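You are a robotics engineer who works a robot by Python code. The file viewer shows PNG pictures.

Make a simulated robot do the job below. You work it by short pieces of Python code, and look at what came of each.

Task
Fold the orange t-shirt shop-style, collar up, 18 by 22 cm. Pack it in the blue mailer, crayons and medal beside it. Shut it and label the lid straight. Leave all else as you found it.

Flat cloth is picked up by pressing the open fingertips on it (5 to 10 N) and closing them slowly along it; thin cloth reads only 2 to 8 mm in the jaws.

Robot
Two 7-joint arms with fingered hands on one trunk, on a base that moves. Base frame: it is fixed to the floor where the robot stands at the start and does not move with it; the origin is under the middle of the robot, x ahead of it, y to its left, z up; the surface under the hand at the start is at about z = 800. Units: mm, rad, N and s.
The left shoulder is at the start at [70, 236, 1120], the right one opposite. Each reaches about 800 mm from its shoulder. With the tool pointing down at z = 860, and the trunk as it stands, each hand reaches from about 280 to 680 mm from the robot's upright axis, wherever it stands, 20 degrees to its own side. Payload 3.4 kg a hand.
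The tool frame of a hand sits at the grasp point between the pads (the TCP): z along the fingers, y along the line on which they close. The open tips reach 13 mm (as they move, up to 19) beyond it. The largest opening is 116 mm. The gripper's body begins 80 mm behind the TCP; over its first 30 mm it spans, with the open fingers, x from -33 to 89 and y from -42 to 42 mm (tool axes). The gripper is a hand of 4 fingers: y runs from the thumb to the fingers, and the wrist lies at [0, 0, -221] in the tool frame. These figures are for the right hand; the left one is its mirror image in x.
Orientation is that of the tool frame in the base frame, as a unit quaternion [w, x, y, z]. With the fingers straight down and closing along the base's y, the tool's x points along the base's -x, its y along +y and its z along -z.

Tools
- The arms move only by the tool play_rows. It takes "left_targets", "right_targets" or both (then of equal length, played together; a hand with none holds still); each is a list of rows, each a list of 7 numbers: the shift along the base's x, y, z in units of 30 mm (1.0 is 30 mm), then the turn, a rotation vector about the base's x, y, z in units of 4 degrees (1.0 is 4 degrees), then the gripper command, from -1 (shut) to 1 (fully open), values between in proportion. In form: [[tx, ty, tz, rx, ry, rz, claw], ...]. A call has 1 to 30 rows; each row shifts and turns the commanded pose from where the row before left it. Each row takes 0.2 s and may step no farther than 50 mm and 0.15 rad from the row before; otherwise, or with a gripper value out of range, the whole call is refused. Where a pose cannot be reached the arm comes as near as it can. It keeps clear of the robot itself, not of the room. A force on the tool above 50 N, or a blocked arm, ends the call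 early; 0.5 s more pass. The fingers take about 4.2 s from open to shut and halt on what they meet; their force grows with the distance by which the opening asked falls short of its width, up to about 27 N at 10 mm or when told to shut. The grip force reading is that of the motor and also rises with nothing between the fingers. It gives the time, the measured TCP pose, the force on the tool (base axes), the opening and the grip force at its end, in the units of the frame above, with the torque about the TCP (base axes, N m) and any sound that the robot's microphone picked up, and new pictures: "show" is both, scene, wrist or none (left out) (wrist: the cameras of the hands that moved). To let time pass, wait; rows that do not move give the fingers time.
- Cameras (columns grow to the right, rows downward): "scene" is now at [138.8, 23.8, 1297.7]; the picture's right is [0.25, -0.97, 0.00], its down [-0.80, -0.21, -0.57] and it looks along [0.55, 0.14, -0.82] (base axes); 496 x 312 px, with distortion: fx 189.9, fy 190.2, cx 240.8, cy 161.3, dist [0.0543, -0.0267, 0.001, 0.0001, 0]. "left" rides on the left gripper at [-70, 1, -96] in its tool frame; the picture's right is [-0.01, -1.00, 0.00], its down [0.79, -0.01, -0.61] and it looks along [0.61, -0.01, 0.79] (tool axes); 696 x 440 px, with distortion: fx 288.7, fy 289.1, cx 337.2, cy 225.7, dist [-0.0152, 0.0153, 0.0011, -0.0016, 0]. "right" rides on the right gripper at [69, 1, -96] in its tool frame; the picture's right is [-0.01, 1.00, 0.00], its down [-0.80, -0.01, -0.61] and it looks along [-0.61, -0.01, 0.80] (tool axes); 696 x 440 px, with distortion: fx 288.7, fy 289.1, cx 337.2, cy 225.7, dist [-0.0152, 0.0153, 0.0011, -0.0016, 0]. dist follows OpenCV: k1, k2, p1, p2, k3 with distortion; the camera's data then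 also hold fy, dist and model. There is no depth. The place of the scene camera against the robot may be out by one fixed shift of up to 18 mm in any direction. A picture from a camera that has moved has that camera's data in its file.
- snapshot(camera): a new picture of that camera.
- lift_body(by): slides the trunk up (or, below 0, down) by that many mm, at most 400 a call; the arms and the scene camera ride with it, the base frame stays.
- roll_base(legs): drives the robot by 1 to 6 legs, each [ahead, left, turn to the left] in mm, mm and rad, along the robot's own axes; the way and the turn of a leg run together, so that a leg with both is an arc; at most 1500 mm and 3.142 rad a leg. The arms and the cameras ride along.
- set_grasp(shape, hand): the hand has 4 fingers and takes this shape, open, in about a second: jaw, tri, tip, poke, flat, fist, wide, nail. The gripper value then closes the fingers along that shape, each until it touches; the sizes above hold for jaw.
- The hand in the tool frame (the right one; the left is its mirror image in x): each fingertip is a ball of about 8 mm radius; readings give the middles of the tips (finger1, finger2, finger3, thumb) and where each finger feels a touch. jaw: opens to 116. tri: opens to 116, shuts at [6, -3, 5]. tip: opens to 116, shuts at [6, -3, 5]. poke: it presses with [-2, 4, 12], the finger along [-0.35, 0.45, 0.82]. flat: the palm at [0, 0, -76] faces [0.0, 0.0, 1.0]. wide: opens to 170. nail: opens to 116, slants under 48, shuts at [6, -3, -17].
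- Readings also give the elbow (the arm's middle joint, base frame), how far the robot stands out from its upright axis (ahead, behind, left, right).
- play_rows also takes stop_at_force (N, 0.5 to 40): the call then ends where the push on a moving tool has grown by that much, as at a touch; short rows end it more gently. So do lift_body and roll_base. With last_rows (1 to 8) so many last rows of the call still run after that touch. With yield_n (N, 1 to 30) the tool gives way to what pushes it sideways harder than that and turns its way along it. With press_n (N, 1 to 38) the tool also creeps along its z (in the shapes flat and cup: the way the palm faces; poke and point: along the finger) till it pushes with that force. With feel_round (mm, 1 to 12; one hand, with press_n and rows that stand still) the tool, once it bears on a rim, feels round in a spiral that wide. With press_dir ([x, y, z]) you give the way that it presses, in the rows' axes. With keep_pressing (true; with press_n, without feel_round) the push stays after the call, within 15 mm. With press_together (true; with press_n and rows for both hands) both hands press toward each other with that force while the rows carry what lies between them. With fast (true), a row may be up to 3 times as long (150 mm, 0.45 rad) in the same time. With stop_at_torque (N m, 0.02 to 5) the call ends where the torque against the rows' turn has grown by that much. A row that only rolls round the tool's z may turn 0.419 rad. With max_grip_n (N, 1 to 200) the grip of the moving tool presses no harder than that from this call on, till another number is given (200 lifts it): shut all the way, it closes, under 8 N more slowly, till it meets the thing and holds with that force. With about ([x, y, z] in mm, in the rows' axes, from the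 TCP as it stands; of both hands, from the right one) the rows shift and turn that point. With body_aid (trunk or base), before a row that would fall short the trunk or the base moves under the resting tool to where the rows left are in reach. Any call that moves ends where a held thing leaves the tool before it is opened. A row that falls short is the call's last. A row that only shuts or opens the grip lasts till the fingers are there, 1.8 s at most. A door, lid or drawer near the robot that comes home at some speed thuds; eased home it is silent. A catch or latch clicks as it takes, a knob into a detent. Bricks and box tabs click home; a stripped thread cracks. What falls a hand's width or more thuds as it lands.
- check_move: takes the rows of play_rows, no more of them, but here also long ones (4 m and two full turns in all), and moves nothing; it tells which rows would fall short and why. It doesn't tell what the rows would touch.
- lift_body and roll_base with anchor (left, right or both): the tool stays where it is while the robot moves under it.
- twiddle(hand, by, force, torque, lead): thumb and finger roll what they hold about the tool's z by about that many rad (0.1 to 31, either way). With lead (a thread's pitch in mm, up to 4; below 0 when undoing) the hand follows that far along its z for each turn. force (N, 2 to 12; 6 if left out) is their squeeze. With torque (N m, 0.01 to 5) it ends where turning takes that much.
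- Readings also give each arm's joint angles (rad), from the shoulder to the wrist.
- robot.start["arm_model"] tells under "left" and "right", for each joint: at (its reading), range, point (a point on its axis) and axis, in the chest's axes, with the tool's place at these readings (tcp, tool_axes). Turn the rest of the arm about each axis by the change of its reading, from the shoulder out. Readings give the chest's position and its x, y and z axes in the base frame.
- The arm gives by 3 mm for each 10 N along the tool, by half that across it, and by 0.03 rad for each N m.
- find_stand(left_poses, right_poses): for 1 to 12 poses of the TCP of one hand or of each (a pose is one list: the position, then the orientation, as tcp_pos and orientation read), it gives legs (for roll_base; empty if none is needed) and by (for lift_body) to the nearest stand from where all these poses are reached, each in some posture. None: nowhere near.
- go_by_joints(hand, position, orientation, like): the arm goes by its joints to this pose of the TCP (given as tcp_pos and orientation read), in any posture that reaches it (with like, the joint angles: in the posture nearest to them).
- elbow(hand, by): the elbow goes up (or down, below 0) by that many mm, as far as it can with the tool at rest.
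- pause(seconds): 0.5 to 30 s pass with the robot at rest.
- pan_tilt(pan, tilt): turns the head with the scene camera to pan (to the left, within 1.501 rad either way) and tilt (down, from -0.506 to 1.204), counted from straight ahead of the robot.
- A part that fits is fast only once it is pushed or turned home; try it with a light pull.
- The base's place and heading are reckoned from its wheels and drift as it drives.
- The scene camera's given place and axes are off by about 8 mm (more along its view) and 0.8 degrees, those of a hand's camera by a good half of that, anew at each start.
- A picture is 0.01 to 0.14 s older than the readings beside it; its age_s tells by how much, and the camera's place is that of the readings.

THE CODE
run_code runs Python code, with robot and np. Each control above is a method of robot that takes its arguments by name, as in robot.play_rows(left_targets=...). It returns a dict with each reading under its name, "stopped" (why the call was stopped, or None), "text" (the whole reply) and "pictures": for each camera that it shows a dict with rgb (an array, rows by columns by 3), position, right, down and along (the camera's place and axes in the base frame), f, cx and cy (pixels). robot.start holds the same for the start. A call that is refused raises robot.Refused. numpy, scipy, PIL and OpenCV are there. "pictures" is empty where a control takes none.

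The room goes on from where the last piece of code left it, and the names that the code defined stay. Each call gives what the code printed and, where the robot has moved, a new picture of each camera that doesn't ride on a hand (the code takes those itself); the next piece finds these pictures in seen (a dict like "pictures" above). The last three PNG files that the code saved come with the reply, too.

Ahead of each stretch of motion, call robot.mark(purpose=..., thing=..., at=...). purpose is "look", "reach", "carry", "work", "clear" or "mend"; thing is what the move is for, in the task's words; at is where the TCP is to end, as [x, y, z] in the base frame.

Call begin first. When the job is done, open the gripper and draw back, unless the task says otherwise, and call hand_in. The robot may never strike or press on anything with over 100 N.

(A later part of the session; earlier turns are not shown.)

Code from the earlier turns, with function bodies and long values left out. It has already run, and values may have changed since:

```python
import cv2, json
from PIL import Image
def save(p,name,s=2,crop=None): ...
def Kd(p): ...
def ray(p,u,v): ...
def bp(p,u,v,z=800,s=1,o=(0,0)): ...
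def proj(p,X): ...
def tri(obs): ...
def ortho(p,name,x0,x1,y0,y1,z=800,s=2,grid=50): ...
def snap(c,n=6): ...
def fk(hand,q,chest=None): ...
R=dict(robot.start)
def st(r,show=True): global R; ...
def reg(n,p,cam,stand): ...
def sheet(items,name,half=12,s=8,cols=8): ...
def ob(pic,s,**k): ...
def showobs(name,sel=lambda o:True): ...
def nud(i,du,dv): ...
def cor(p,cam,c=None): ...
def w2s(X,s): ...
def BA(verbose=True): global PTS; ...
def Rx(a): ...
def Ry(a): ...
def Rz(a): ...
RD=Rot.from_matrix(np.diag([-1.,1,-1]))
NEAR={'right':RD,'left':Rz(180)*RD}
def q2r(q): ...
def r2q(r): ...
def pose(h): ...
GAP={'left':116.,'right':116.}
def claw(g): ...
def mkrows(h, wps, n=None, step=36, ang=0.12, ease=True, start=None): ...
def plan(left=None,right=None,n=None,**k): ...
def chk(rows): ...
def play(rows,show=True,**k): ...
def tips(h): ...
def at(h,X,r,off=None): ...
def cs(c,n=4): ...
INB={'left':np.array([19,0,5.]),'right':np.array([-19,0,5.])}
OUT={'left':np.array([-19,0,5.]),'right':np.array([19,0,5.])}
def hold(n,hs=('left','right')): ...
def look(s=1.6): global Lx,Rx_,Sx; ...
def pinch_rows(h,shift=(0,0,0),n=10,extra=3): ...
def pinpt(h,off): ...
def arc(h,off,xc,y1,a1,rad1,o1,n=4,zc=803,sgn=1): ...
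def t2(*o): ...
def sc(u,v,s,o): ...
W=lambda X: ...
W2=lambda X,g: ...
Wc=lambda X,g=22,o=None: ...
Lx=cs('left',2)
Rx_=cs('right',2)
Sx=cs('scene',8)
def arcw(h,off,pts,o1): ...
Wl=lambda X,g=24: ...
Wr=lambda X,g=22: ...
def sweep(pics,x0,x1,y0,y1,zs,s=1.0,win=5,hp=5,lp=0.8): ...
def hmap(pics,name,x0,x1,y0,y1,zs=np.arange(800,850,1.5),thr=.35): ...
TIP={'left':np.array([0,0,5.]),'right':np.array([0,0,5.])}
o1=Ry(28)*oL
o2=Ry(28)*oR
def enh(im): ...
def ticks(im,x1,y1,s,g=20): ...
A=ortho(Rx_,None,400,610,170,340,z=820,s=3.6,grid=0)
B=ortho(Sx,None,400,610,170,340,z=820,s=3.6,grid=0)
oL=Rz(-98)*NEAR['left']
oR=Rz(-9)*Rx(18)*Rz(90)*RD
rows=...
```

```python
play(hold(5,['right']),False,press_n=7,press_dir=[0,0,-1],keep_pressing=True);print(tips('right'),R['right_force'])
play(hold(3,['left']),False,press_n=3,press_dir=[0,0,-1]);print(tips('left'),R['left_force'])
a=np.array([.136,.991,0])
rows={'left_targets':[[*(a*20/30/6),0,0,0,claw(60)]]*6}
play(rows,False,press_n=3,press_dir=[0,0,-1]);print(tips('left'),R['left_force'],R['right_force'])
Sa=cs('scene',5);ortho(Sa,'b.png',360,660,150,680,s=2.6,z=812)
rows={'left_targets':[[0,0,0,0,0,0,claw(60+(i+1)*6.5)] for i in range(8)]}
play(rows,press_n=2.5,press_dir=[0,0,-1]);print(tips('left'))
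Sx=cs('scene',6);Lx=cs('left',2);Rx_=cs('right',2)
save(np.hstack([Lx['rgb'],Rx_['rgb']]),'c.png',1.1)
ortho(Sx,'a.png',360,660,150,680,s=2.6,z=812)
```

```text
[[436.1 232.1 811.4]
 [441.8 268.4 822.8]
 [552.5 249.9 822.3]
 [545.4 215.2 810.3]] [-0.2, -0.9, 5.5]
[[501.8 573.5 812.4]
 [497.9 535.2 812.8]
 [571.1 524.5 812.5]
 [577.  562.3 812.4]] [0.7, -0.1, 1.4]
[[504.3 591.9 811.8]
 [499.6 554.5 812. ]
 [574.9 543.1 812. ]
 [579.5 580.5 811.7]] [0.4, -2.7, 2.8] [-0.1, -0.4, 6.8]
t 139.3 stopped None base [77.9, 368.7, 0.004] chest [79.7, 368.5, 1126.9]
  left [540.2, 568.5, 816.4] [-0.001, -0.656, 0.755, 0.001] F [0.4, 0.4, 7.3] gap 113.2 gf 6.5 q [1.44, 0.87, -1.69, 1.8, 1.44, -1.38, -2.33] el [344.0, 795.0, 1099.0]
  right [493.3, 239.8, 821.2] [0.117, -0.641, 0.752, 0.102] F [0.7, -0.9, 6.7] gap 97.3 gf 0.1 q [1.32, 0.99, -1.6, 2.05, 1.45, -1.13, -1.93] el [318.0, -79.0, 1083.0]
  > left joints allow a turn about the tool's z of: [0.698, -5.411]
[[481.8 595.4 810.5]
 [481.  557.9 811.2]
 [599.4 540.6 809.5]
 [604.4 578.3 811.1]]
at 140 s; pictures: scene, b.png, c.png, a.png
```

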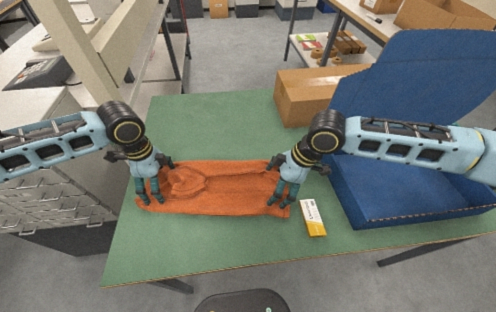

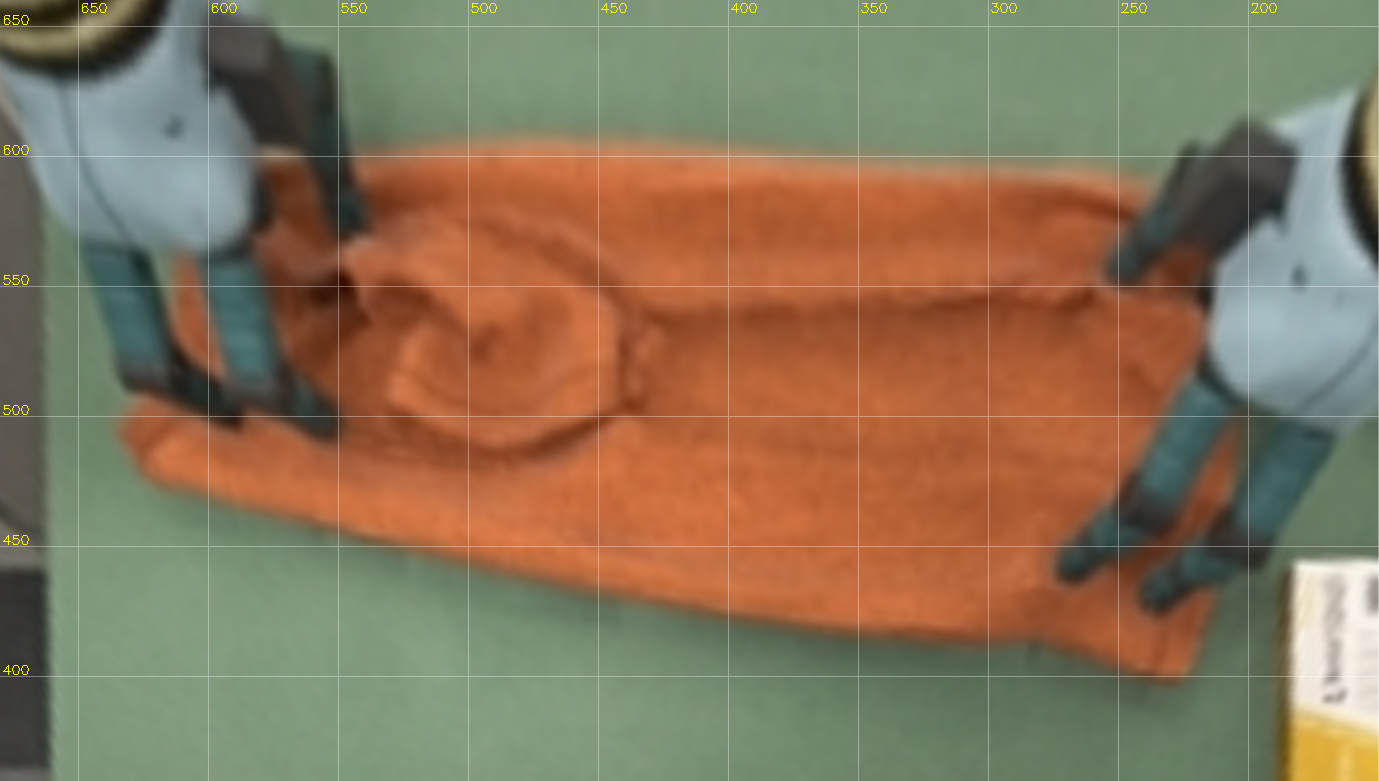

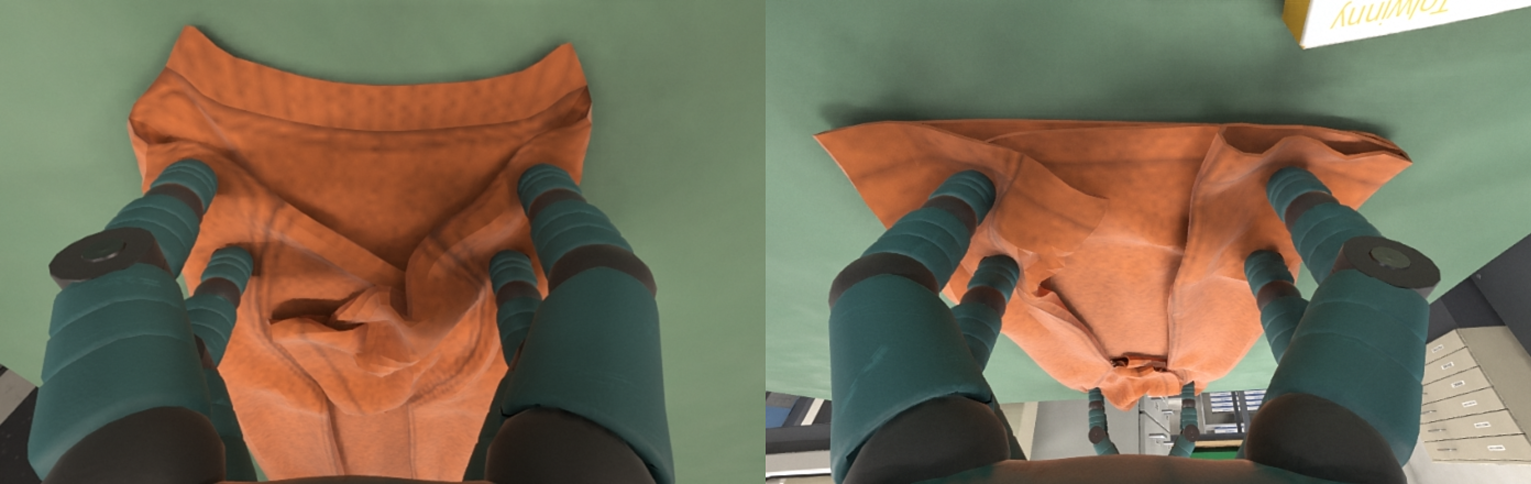

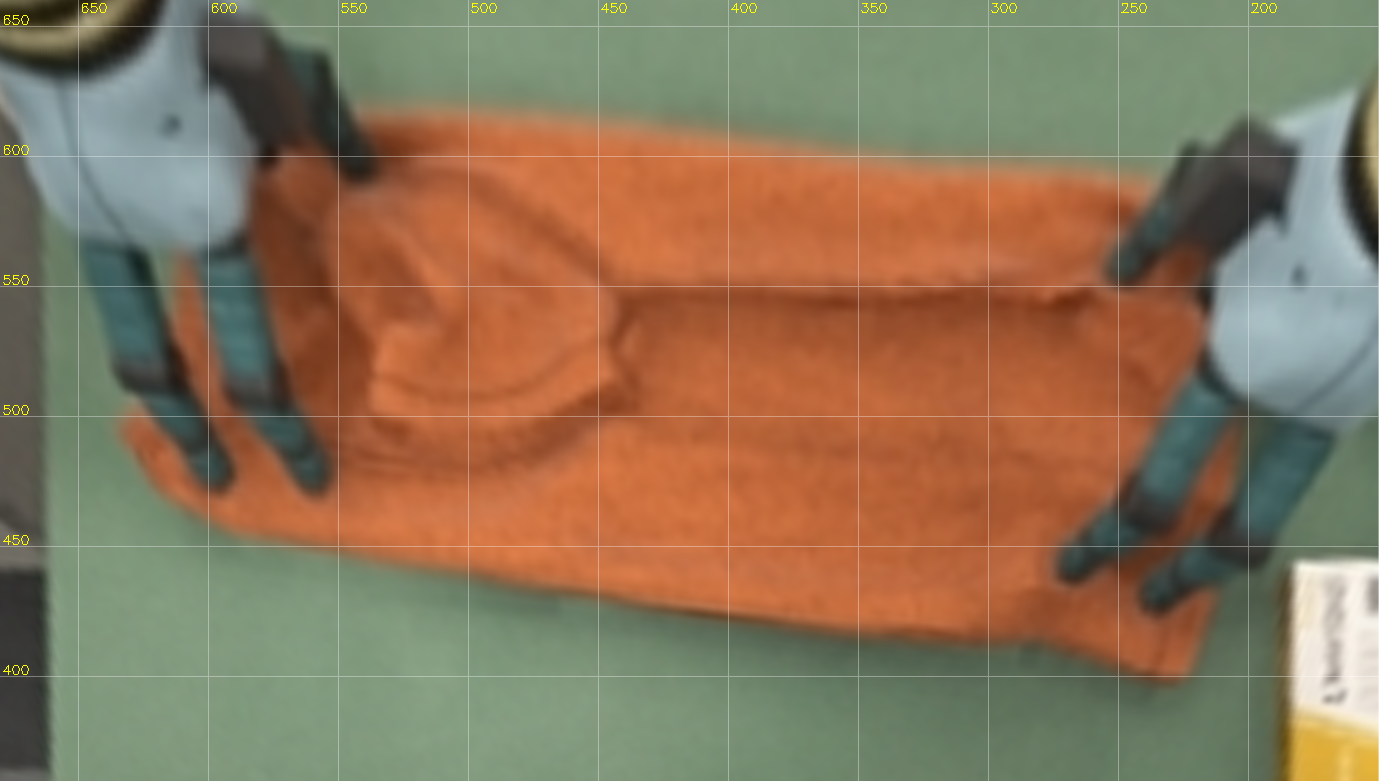

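```python
pl,rl=pose('left');pr,rr=pose('right')
oL=Rz(-9)*NEAR['left']
robot.mark(purpose='reach',thing='orange t-shirt',at=[490,236,816])
rows=plan(left=[(pl+[0,0,40],None,112),([525,470,895],Rz(-70)*NEAR['left'],80),([492,245,890],oL,42)],
          right=[(pr+[0,-3,35],None,97),([470,130,935],Rz(60)*RD,97),([440,30,960],Rz(50)*RD,80)],step=28,ang=.13)
chk(rows);play(rows)
look(2)
ortho(Sx,'a.png',360,660,150,680,s=2.6,z=812)
```

```text
check 15 rows: every row is in reach
left fingertips at the last pose, as now bent (base frame): [[464.0, 190.0, 881.0], [502.0, 189.0, 881.0], [519.0, 298.0, 881.0], [482.0, 306.0, 881.0]]
right fingertips at the last pose, as now bent (base frame): [[384.0, 51.0, 952.0], [409.0, 80.0, 952.0], [495.0, 9.0, 953.0], [470.0, -20.0, 952.0]]
t 143.2 stopped None base [77.9, 368.7, 0.004] chest [80.7, 366.7, 1127.6]
  left [492.2, 244.3, 887.9] [-0.002, 0.997, -0.078, -0.002] F [1.1, 0.2, 0.0] gap 42.1 gf 0.1 q [1.54, -0.13, -1.59, 1.28, 1.55, -1.55, -0.31] el [415.0, 541.0, 1119.0]
  right [439.8, 29.3, 956.8] [0.001, -0.425, 0.905, 0.0] F [-0.1, -0.6, 0.5] gap 78.9 gf 0.2 q [1.57, 1.53, -1.39, 2.22, 1.68, -1.71, -1.75] el [188.0, -139.0, 1133.0]
  > left joints allow a turn about the tool's z of: [2.618, -3.316]
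  > right joints allow a turn about the tool's z of: [4.712, -1.222]
at 143 s; pictures: scene, b.png, c.png, a.png
```

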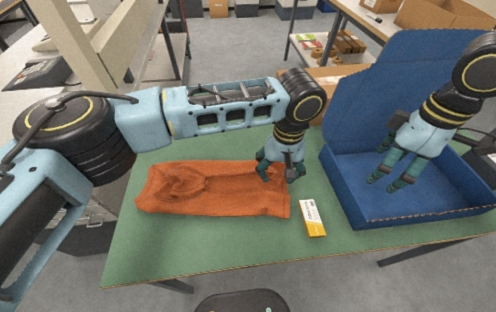

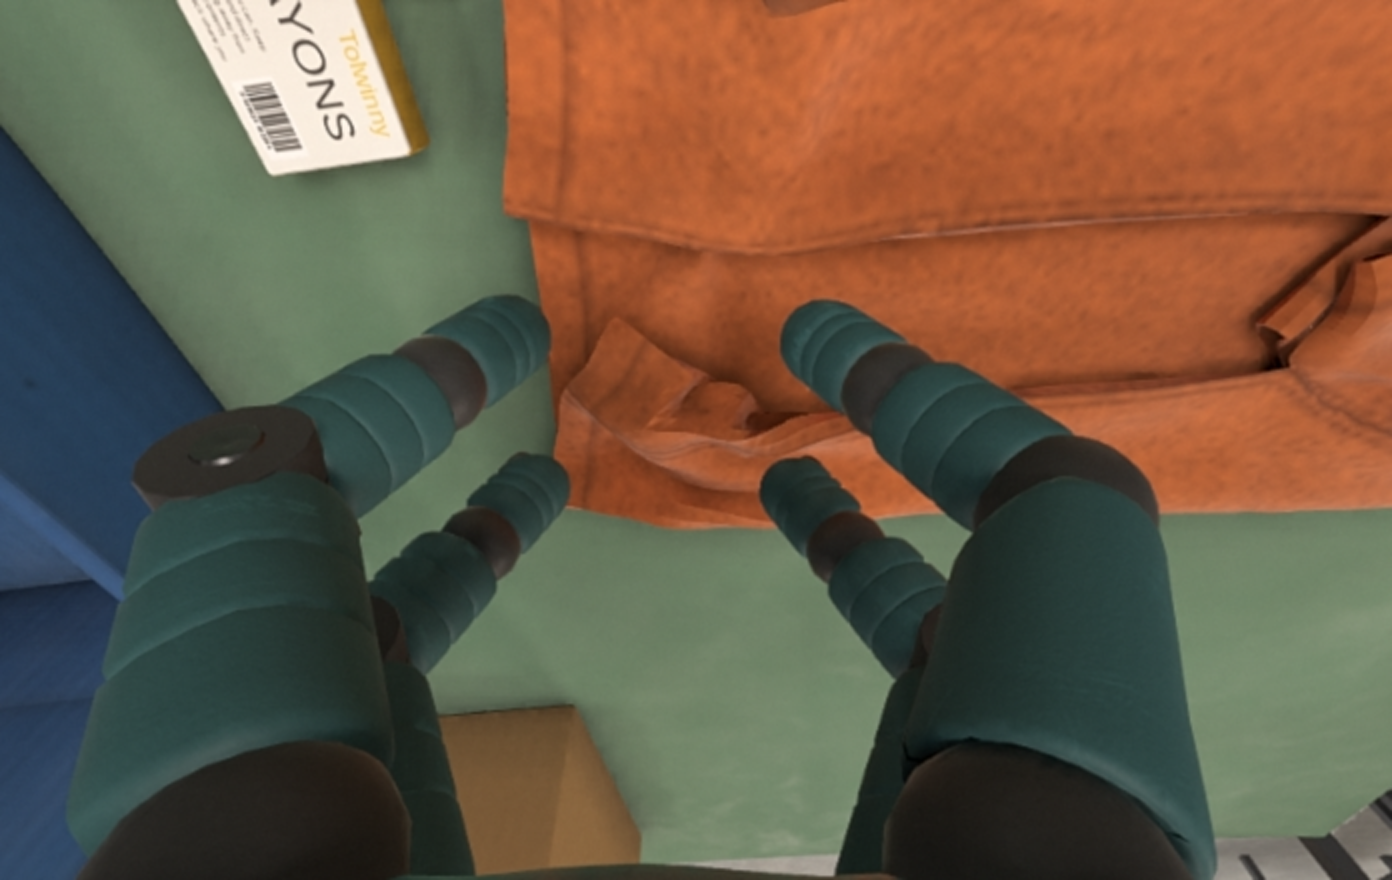

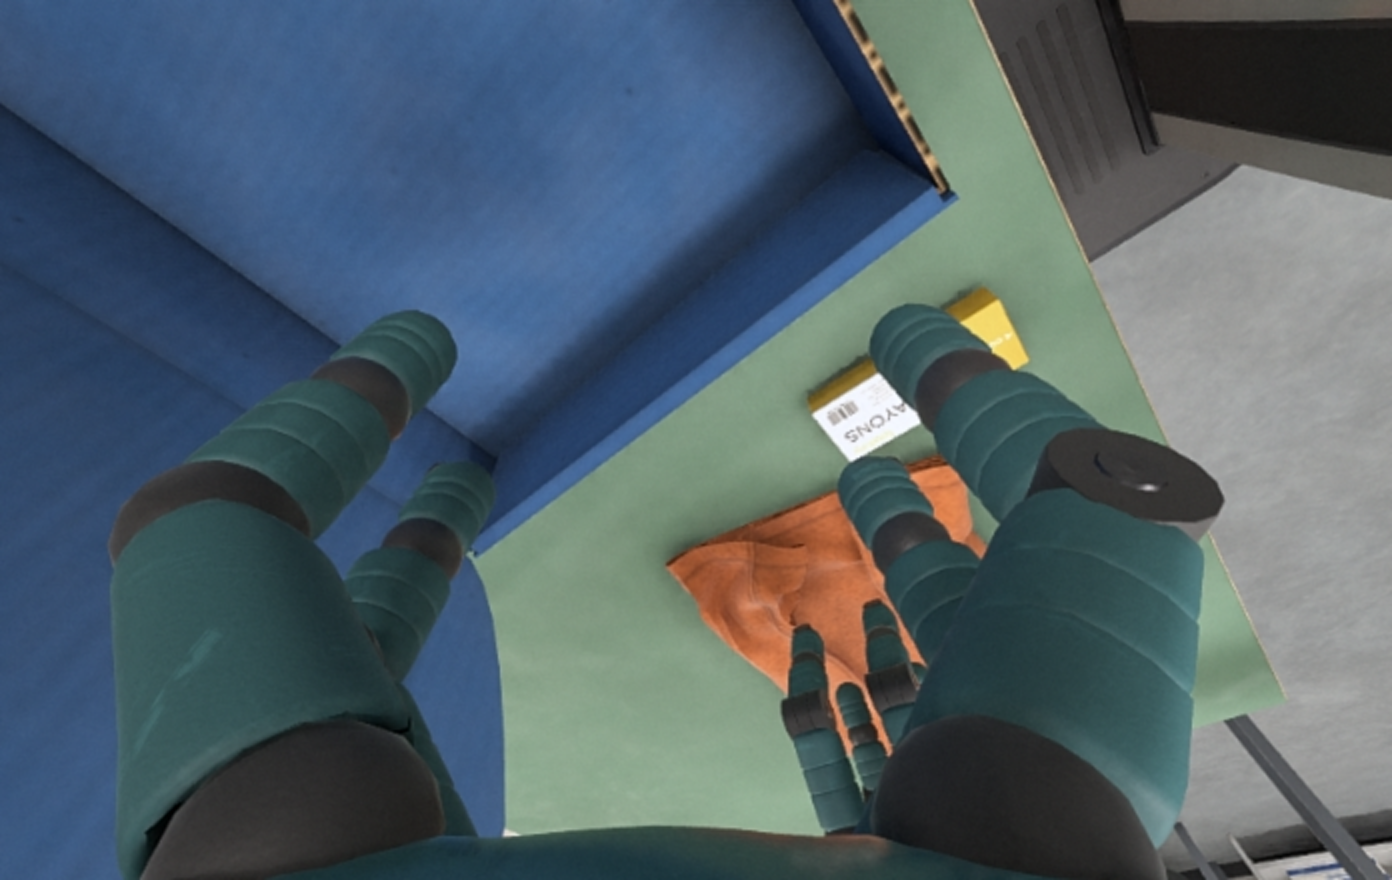

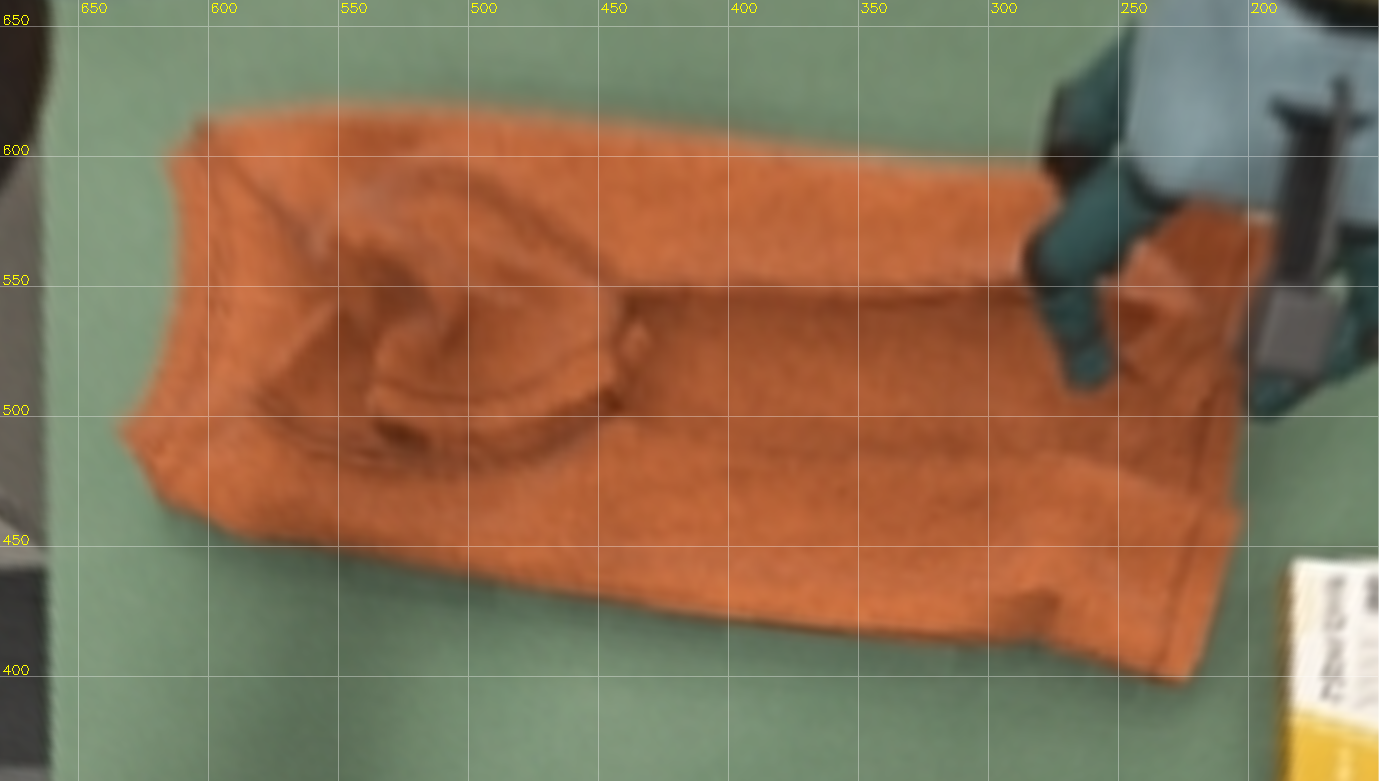

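```python
h1=bp(Lx,527,220,804,2);h2=bp(Lx,551,400,804,2);print(h1,h2,bp(Lx,503,212,815,2))
dd=(h2-h1)/np.linalg.norm(h2-h1);hc=h1+dd*(483-h1[0])/dd[0];a=np.array([.145,.989,0]);X=hc+a*36;print(hc,X)
play(plan(left=[([X[0],X[1],845],oL,42),([X[0],X[1],819],oL,42)],step=16),False)
play(hold(5,['left']),False,press_n=8);print(tips('left'),R['left_force'])
La=cs('left',1);save(La,'b.png',1.6)
robot.mark(purpose='work',thing='orange t-shirt',at=[535,550,860])
play(dict(left_targets=pinch_rows('left',a*13,n=11,extra=2)),press_n=8);print(R['left_fingertips'])
Lx=cs('left',2);Rx_=cs('right',2);save(Lx,'c.png',2);save(Rx_,'a.png',4,(300,200,560,380))
```

```text
[467.5 205.  804. ] [530.  194.8 804. ] [461.8 202.2 815. ]
[483.   202.47 804.  ] [488.22  238.074 804.   ]
[[464.1 212.9 811.4]
 [502.3 207.9 811. ]
 [511.5 264.2 811.2]
 [473.5 269.2 811.5]] [0.1, -0.8, 6.2]
t 149.8 stopped None base [77.9, 368.7, 0.004] chest [79.7, 365.9, 1119.8]
  left [489.2, 249.7, 812.7] [0.0, 0.997, -0.079, 0.001] F [0.9, -4.2, 8.9] gap 14.5 gf 27.3 q [1.42, -0.12, -1.68, 1.28, 1.45, -1.44, -0.31] el [412.0, 545.0, 1076.0]
  right [439.2, 28.7, 956.7] [0.001, -0.425, 0.905, 0.0] F [0.4, -0.6, 1.3] gap 78.9 gf 0.1 q [1.59, 1.52, -1.38, 2.21, 1.69, -1.74, -1.75] el [190.0, -139.0, 1126.0]
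  > left joints allow a turn about the tool's z of: [2.618, -3.316]
[[-18.8, 6.9, 1.0], [18.5, 8.4, 2.2], [20.2, -6.7, 2.0], [-19.4, -9.2, 0.4]]
at 150 s; pictures: scene, b.png, c.png, a.png
```

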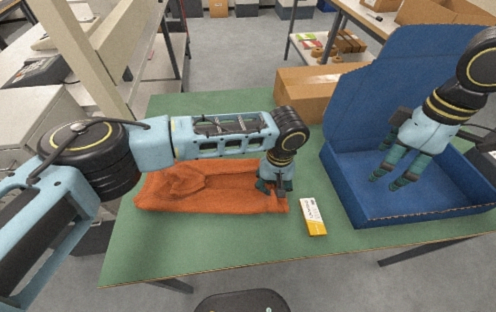

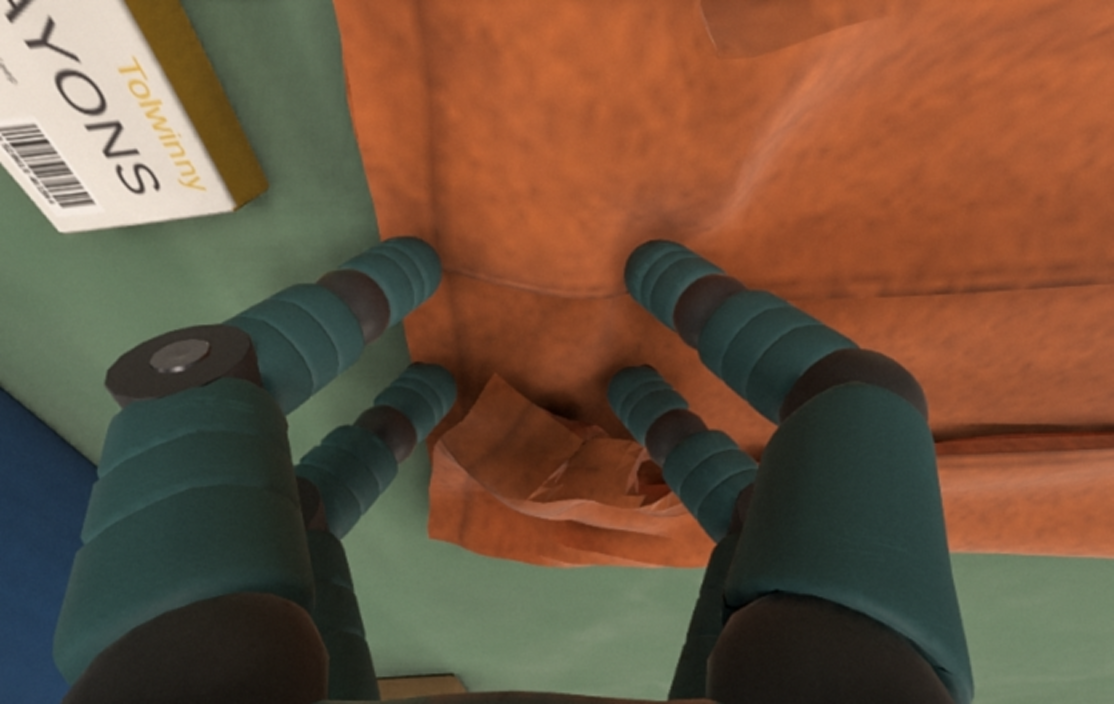

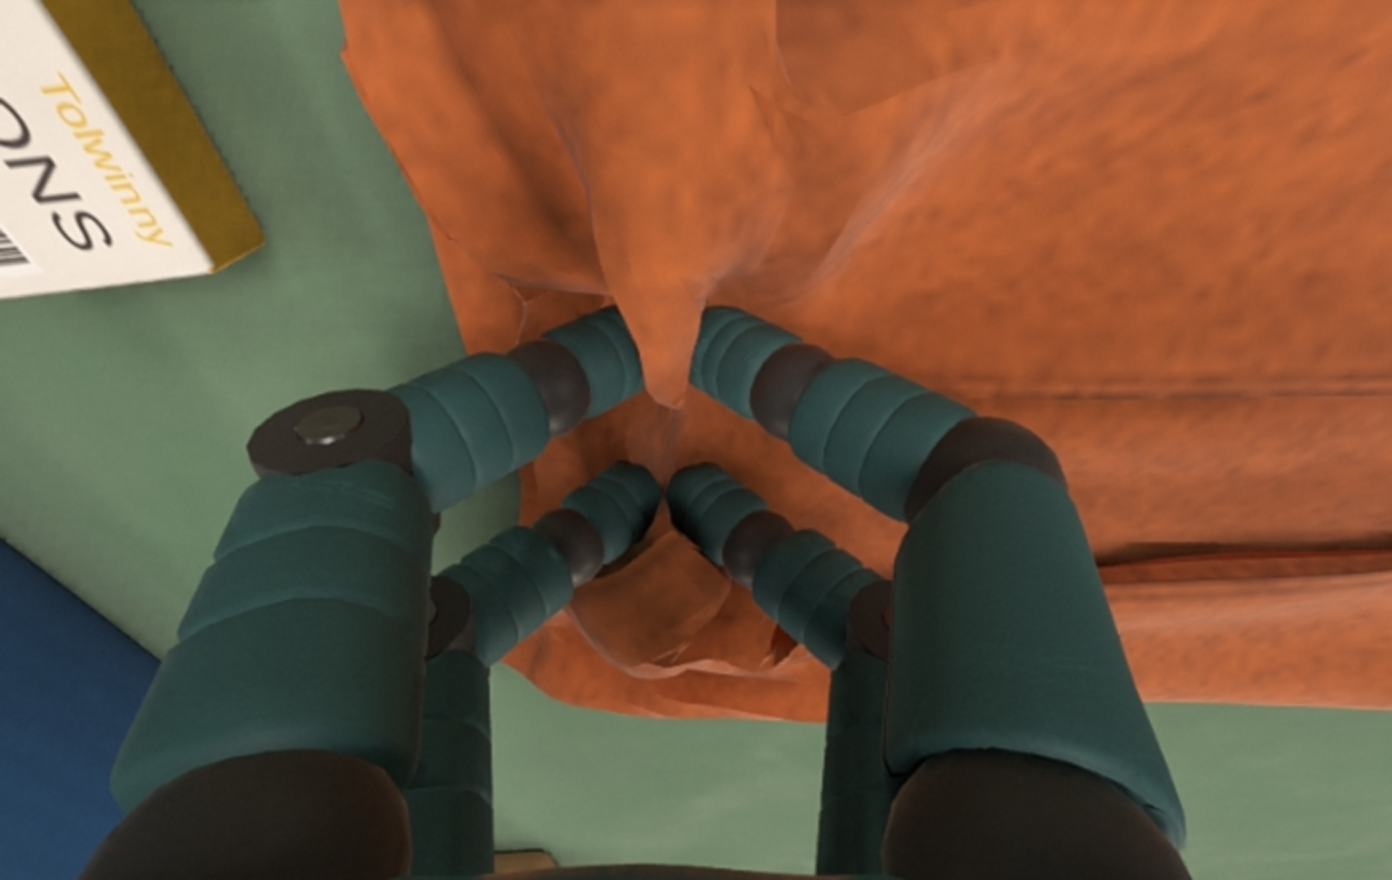

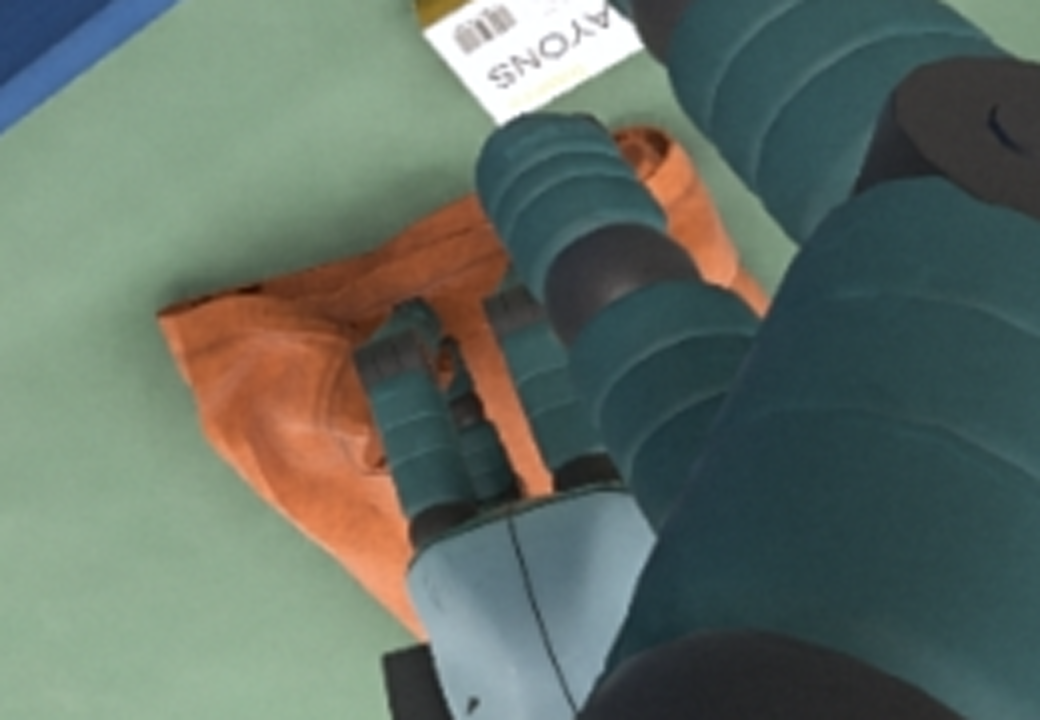

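```python
X0=pinpt('left',TIP)
play(plan(left=[(at('left',X0+a*3+[0,0,25],oL,TIP['left']),),(at('left',X0+a*14+[0,0,58],oL,TIP['left']),)],step=13));print(R['left_fingertips'])
Sx=cs('scene',6);Lx=cs('left',2);Rx_=cs('right',2);save(Lx,'c.png',2);save(Rx_,'b.png',4,(300,200,560,400));save(Sx,'a.png',7,(130,130,330,240))
```

```text
t 151.4 stopped None base [77.9, 368.7, 0.004] chest [80.7, 366.6, 1119.7]
  left [491.9, 265.6, 867.5] [0.0, 0.997, -0.079, 0.001] F [0.3, 0.1, -0.8] gap 14.0 gf 26.8 q [1.5, -0.05, -1.59, 1.39, 1.5, -1.54, -0.3] el [419.0, 564.0, 1100.0]
  right [439.7, 29.0, 956.7] [0.001, -0.425, 0.905, 0.0] F [0.8, -0.6, 1.2] gap 78.9 gf 0.0 q [1.59, 1.52, -1.38, 2.21, 1.69, -1.73, -1.75] el [189.0, -139.0, 1126.0]
  > left joints allow a turn about the tool's z of: [2.618, -3.316]
[[-18.8, 6.9, 1.0], [18.5, 8.4, 2.2], [20.2, -6.7, 2.0], [-19.2, -10.2, 1.7]]
at 151 s; pictures: scene, c.png, b.png, a.png
```

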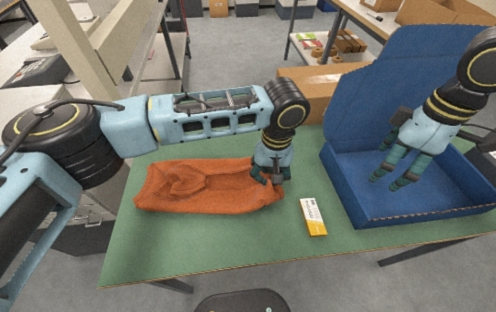

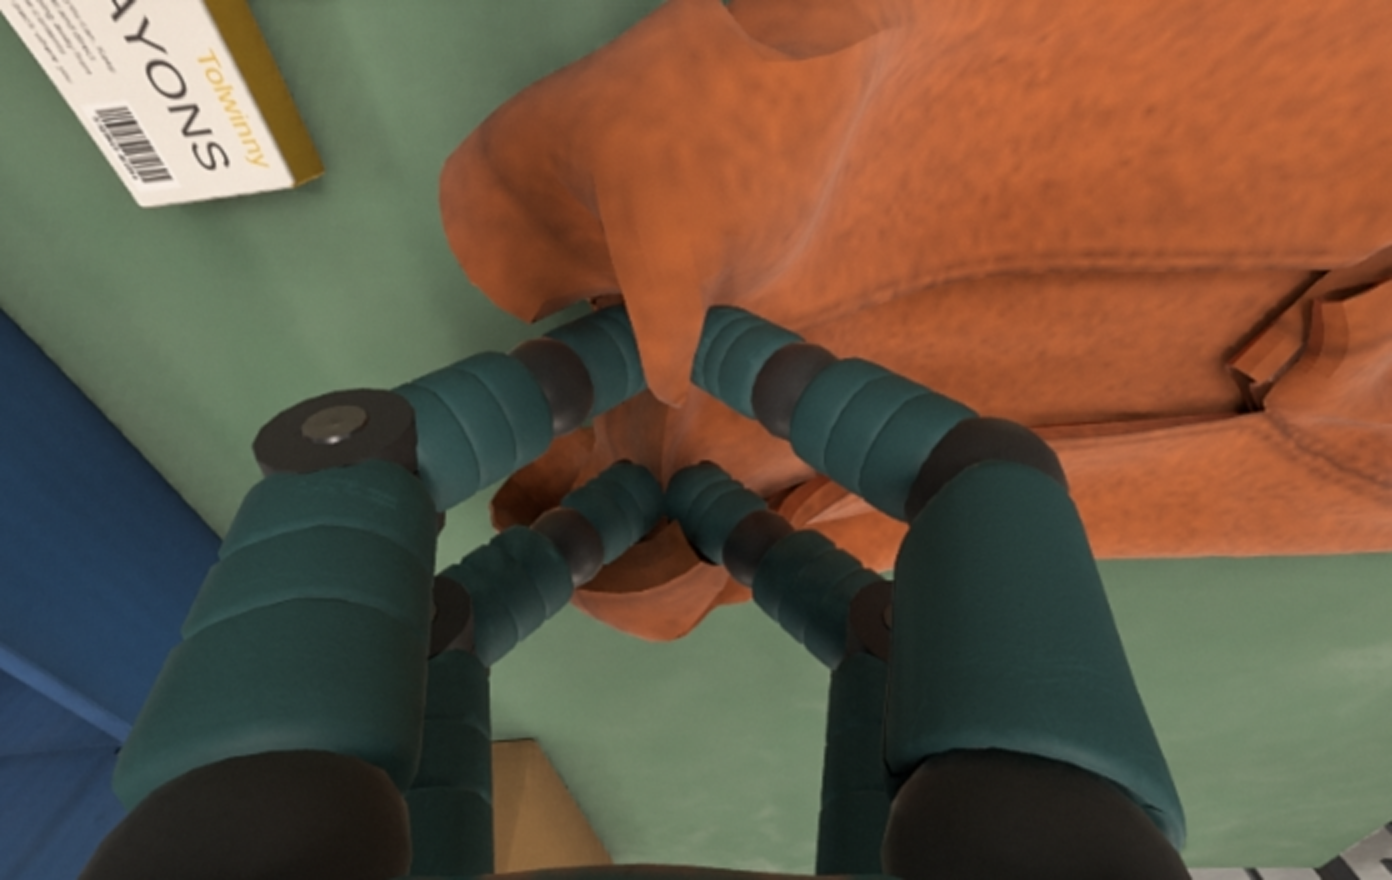

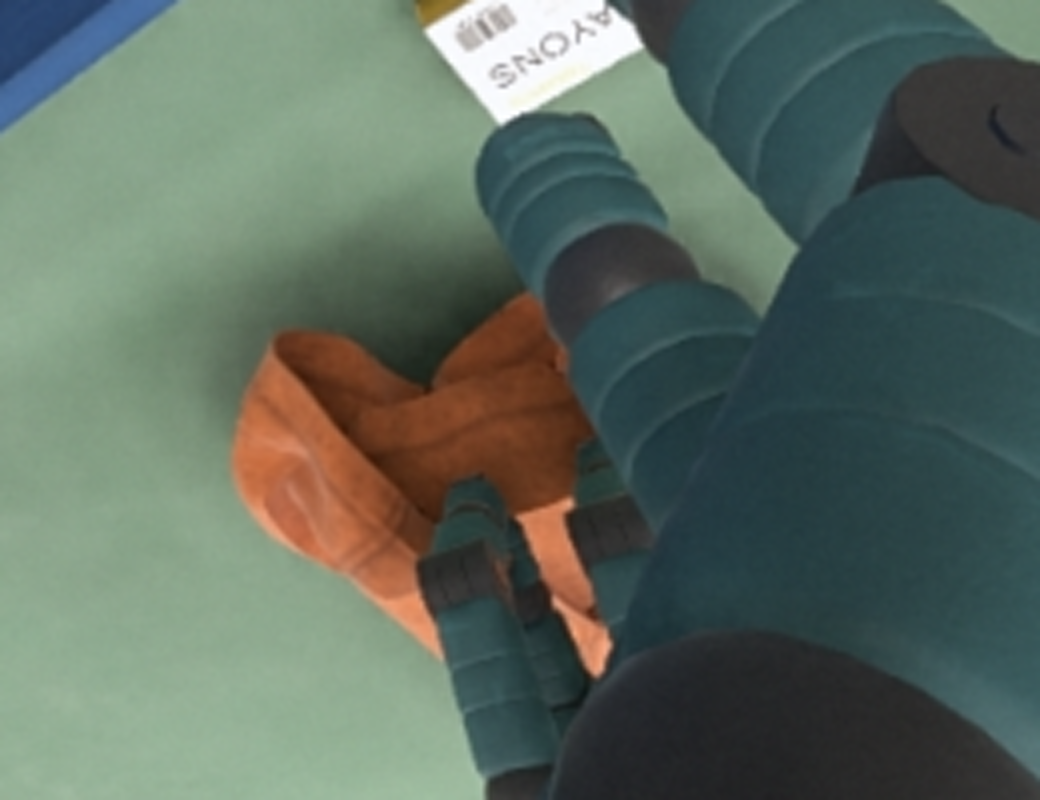

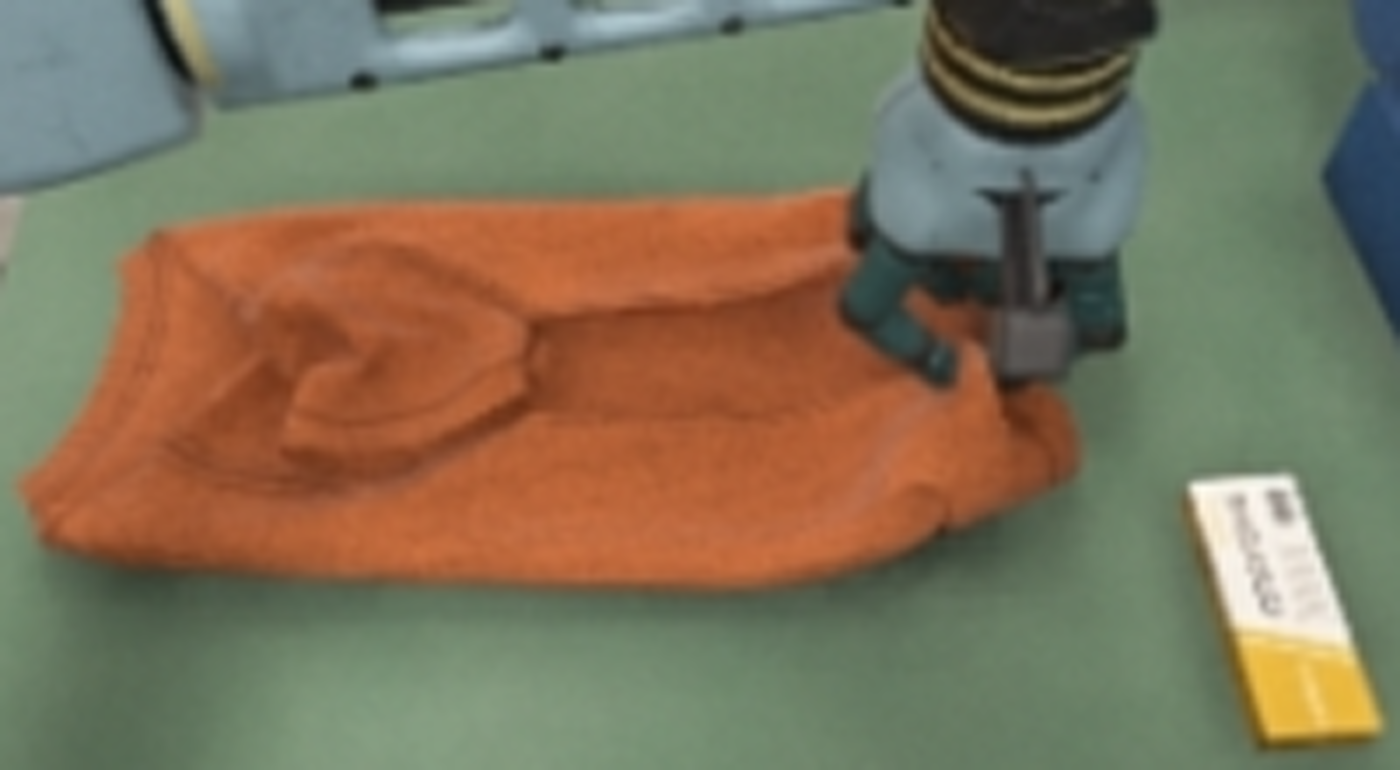

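```python
robot.mark(purpose='mend',thing='orange t-shirt',at=[487,230,816])
GAP['left']=0
play(plan(left=[(at('left',X0+a*0+[0,0,28],oL,TIP['left']),),(at('left',X0-a*2+[0,0,6],oL,TIP['left']),)],step=13),False)
print(tips('left'),R['left_force'])
rows={'left_targets':[[*(-a*19/30/8),0,0,0,claw(5.2*(i+1))] for i in range(8)]}
play(rows,False,press_n=3);print(tips('left'),R['left_force'])
pl,_=pose('left')
play(plan(left=[(pl+[0,0,25],None,44),([500,250,900],Rz(-9)*Ry(15)*NEAR['left'],44)],step=22))
look(2);ortho(Sx,'a.png',360,660,150,680,s=2.6,z=812)
save(Rx_,'c.png',4,(300,200,560,400))
```

```text
[[469.7 243.5 818.6]
 [506.3 236.2 817.4]
 [510.3 250.8 817.7]
 [471.9 260.5 817.9]] [0.6, 0.5, 1.2]
[[466.9 221.8 816.2]
 [505.1 217.1 816.3]
 [507.2 237.7 816.3]
 [472.4 254.9 813.7]] [1.6, 1.7, 1.1]
t 157.1 stopped None base [77.9, 368.7, 0.004] chest [80.8, 366.4, 1120.2]
  left [499.6, 247.9, 899.2] [-0.005, 0.989, -0.077, -0.129] F [0.7, 1.3, 1.0] gap 43.7 gf 0.1 q [1.5, -0.25, -1.48, 0.92, 1.67, -1.74, -0.55] el [405.0, 510.0, 1104.0]
  right [439.7, 29.0, 956.6] [0.001, -0.426, 0.905, 0.0] F [0.7, -0.4, 0.8] gap 78.9 gf 0.0 q [1.59, 1.52, -1.38, 2.21, 1.69, -1.73, -1.75] el [189.0, -139.0, 1126.0]
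  > left joints allow a turn about the tool's z of: [2.443, -3.491]
at 157 s; pictures: scene, b.png, a.png, c.png
```

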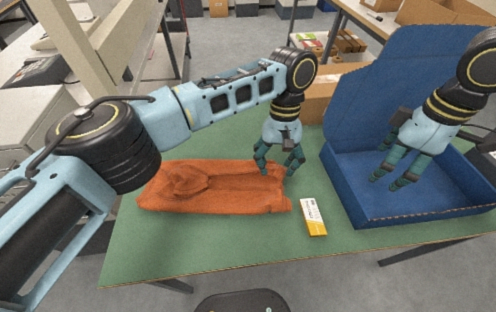

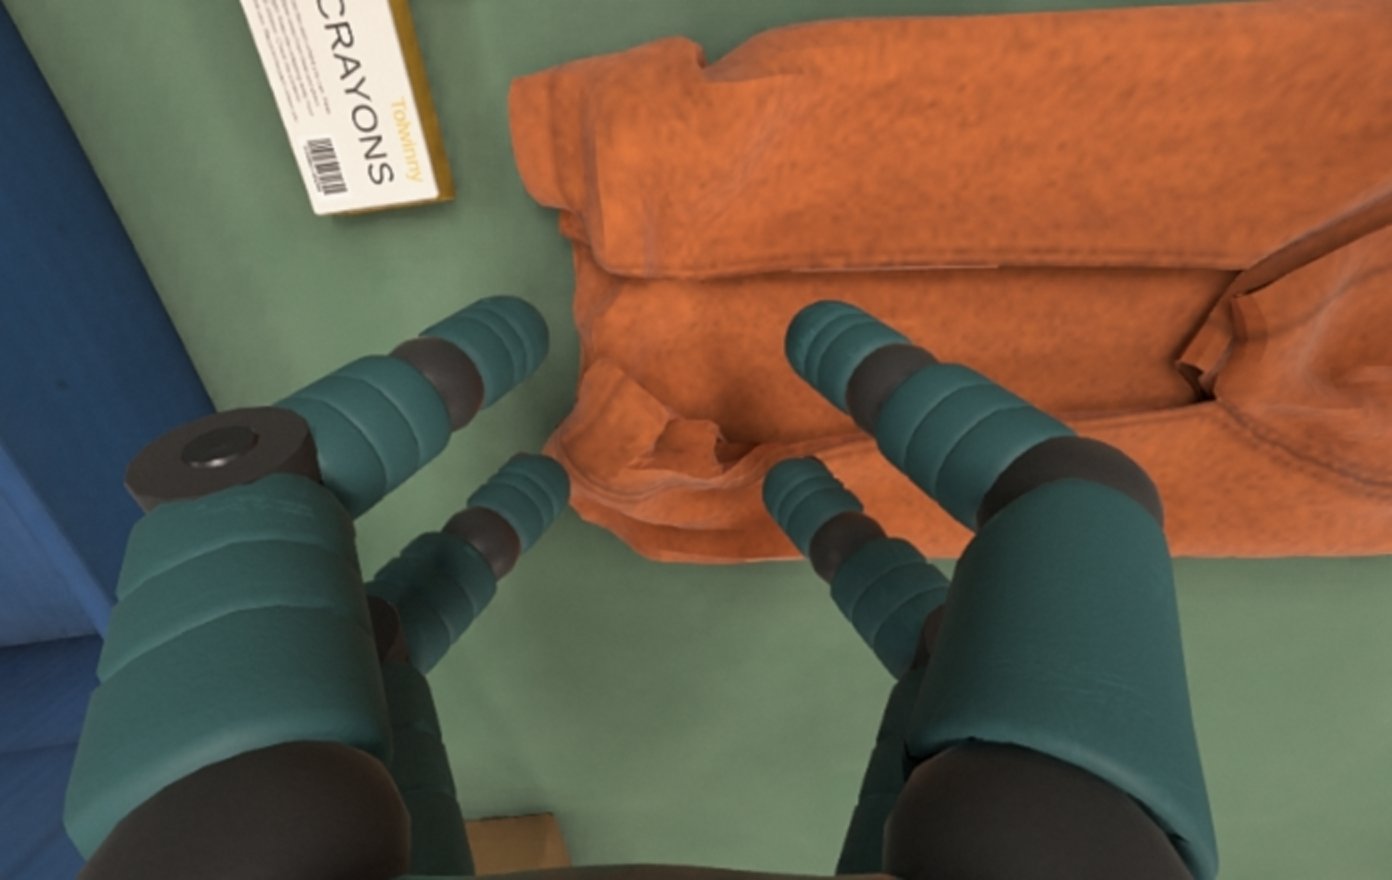

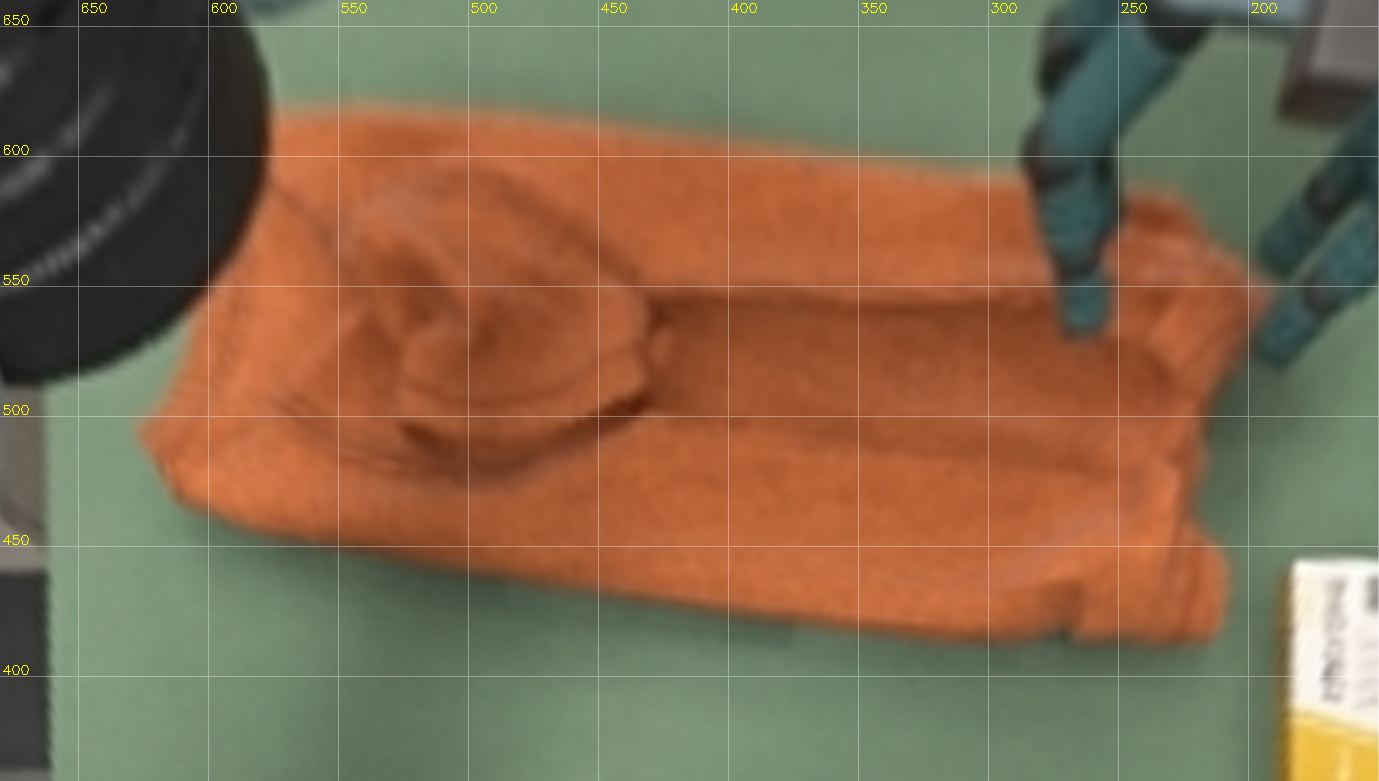

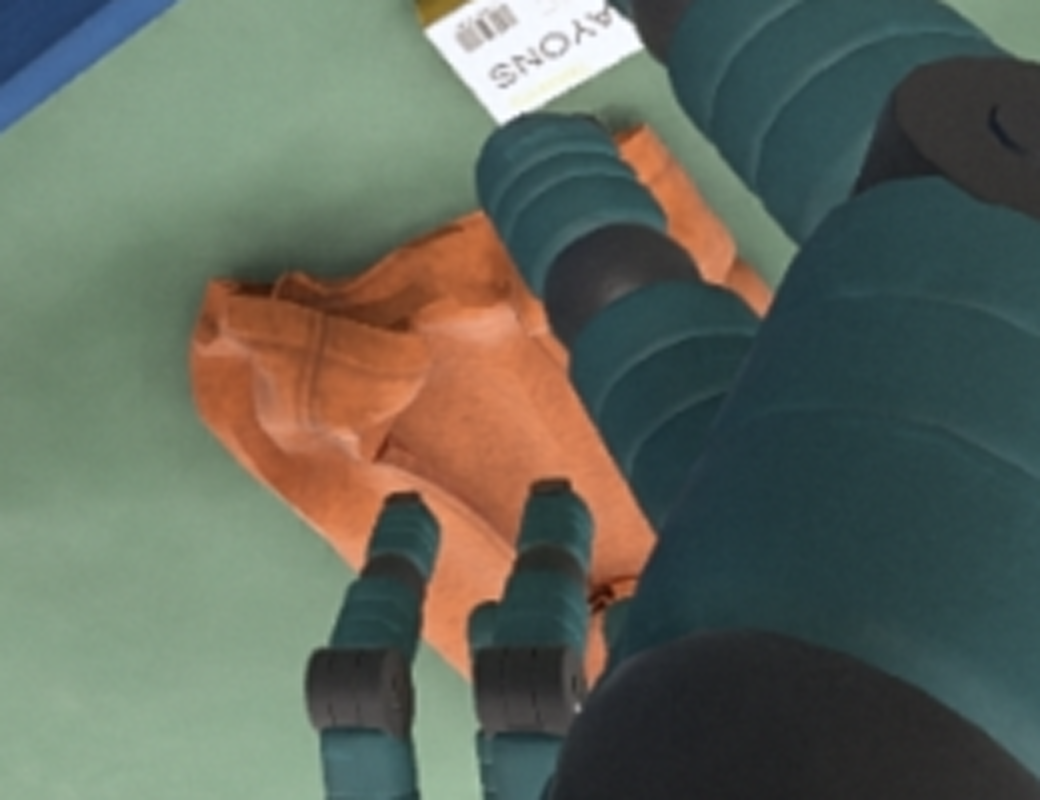

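```python
BL=Rz(90)*NEAR['left'];BR=Rz(-90)*RD
oL=Rz(-8)*Rx(-10)*BL;oR=Rz(-8)*Rx(44)*BR
robot.mark(purpose='reach',thing='orange t-shirt',at=list(at('right',[431,222,812],oR,INB['right'])))
rows=plan(left=[([535,225,895],Rz(45)*NEAR['left'],44),(at('left',[553,214,856],oL,INB['left']),oL,44)],
          right=[([420,120,940],Rz(-20)*Rx(15)*RD,60),([420,195,900],Rz(-8)*Rx(36)*Rz(-70)*RD,44),(at('right',[430,220,856],oR,INB['right']),oR,44)],step=24,ang=.135)
chk(rows)
```

```text
check 22 rows: every row is in reach
left fingertips at the last pose, as now bent (base frame): [[578.0, 174.0, 864.0], [582.0, 211.0, 856.0], [525.0, 219.0, 856.0], [518.0, 183.0, 863.0]]
right fingertips at the last pose, as now bent (base frame): [[481.0, 241.0, 883.0], [477.0, 214.0, 856.0], [382.0, 228.0, 856.0], [385.0, 254.0, 883.0]]
at 157 s; pictures: scene
```

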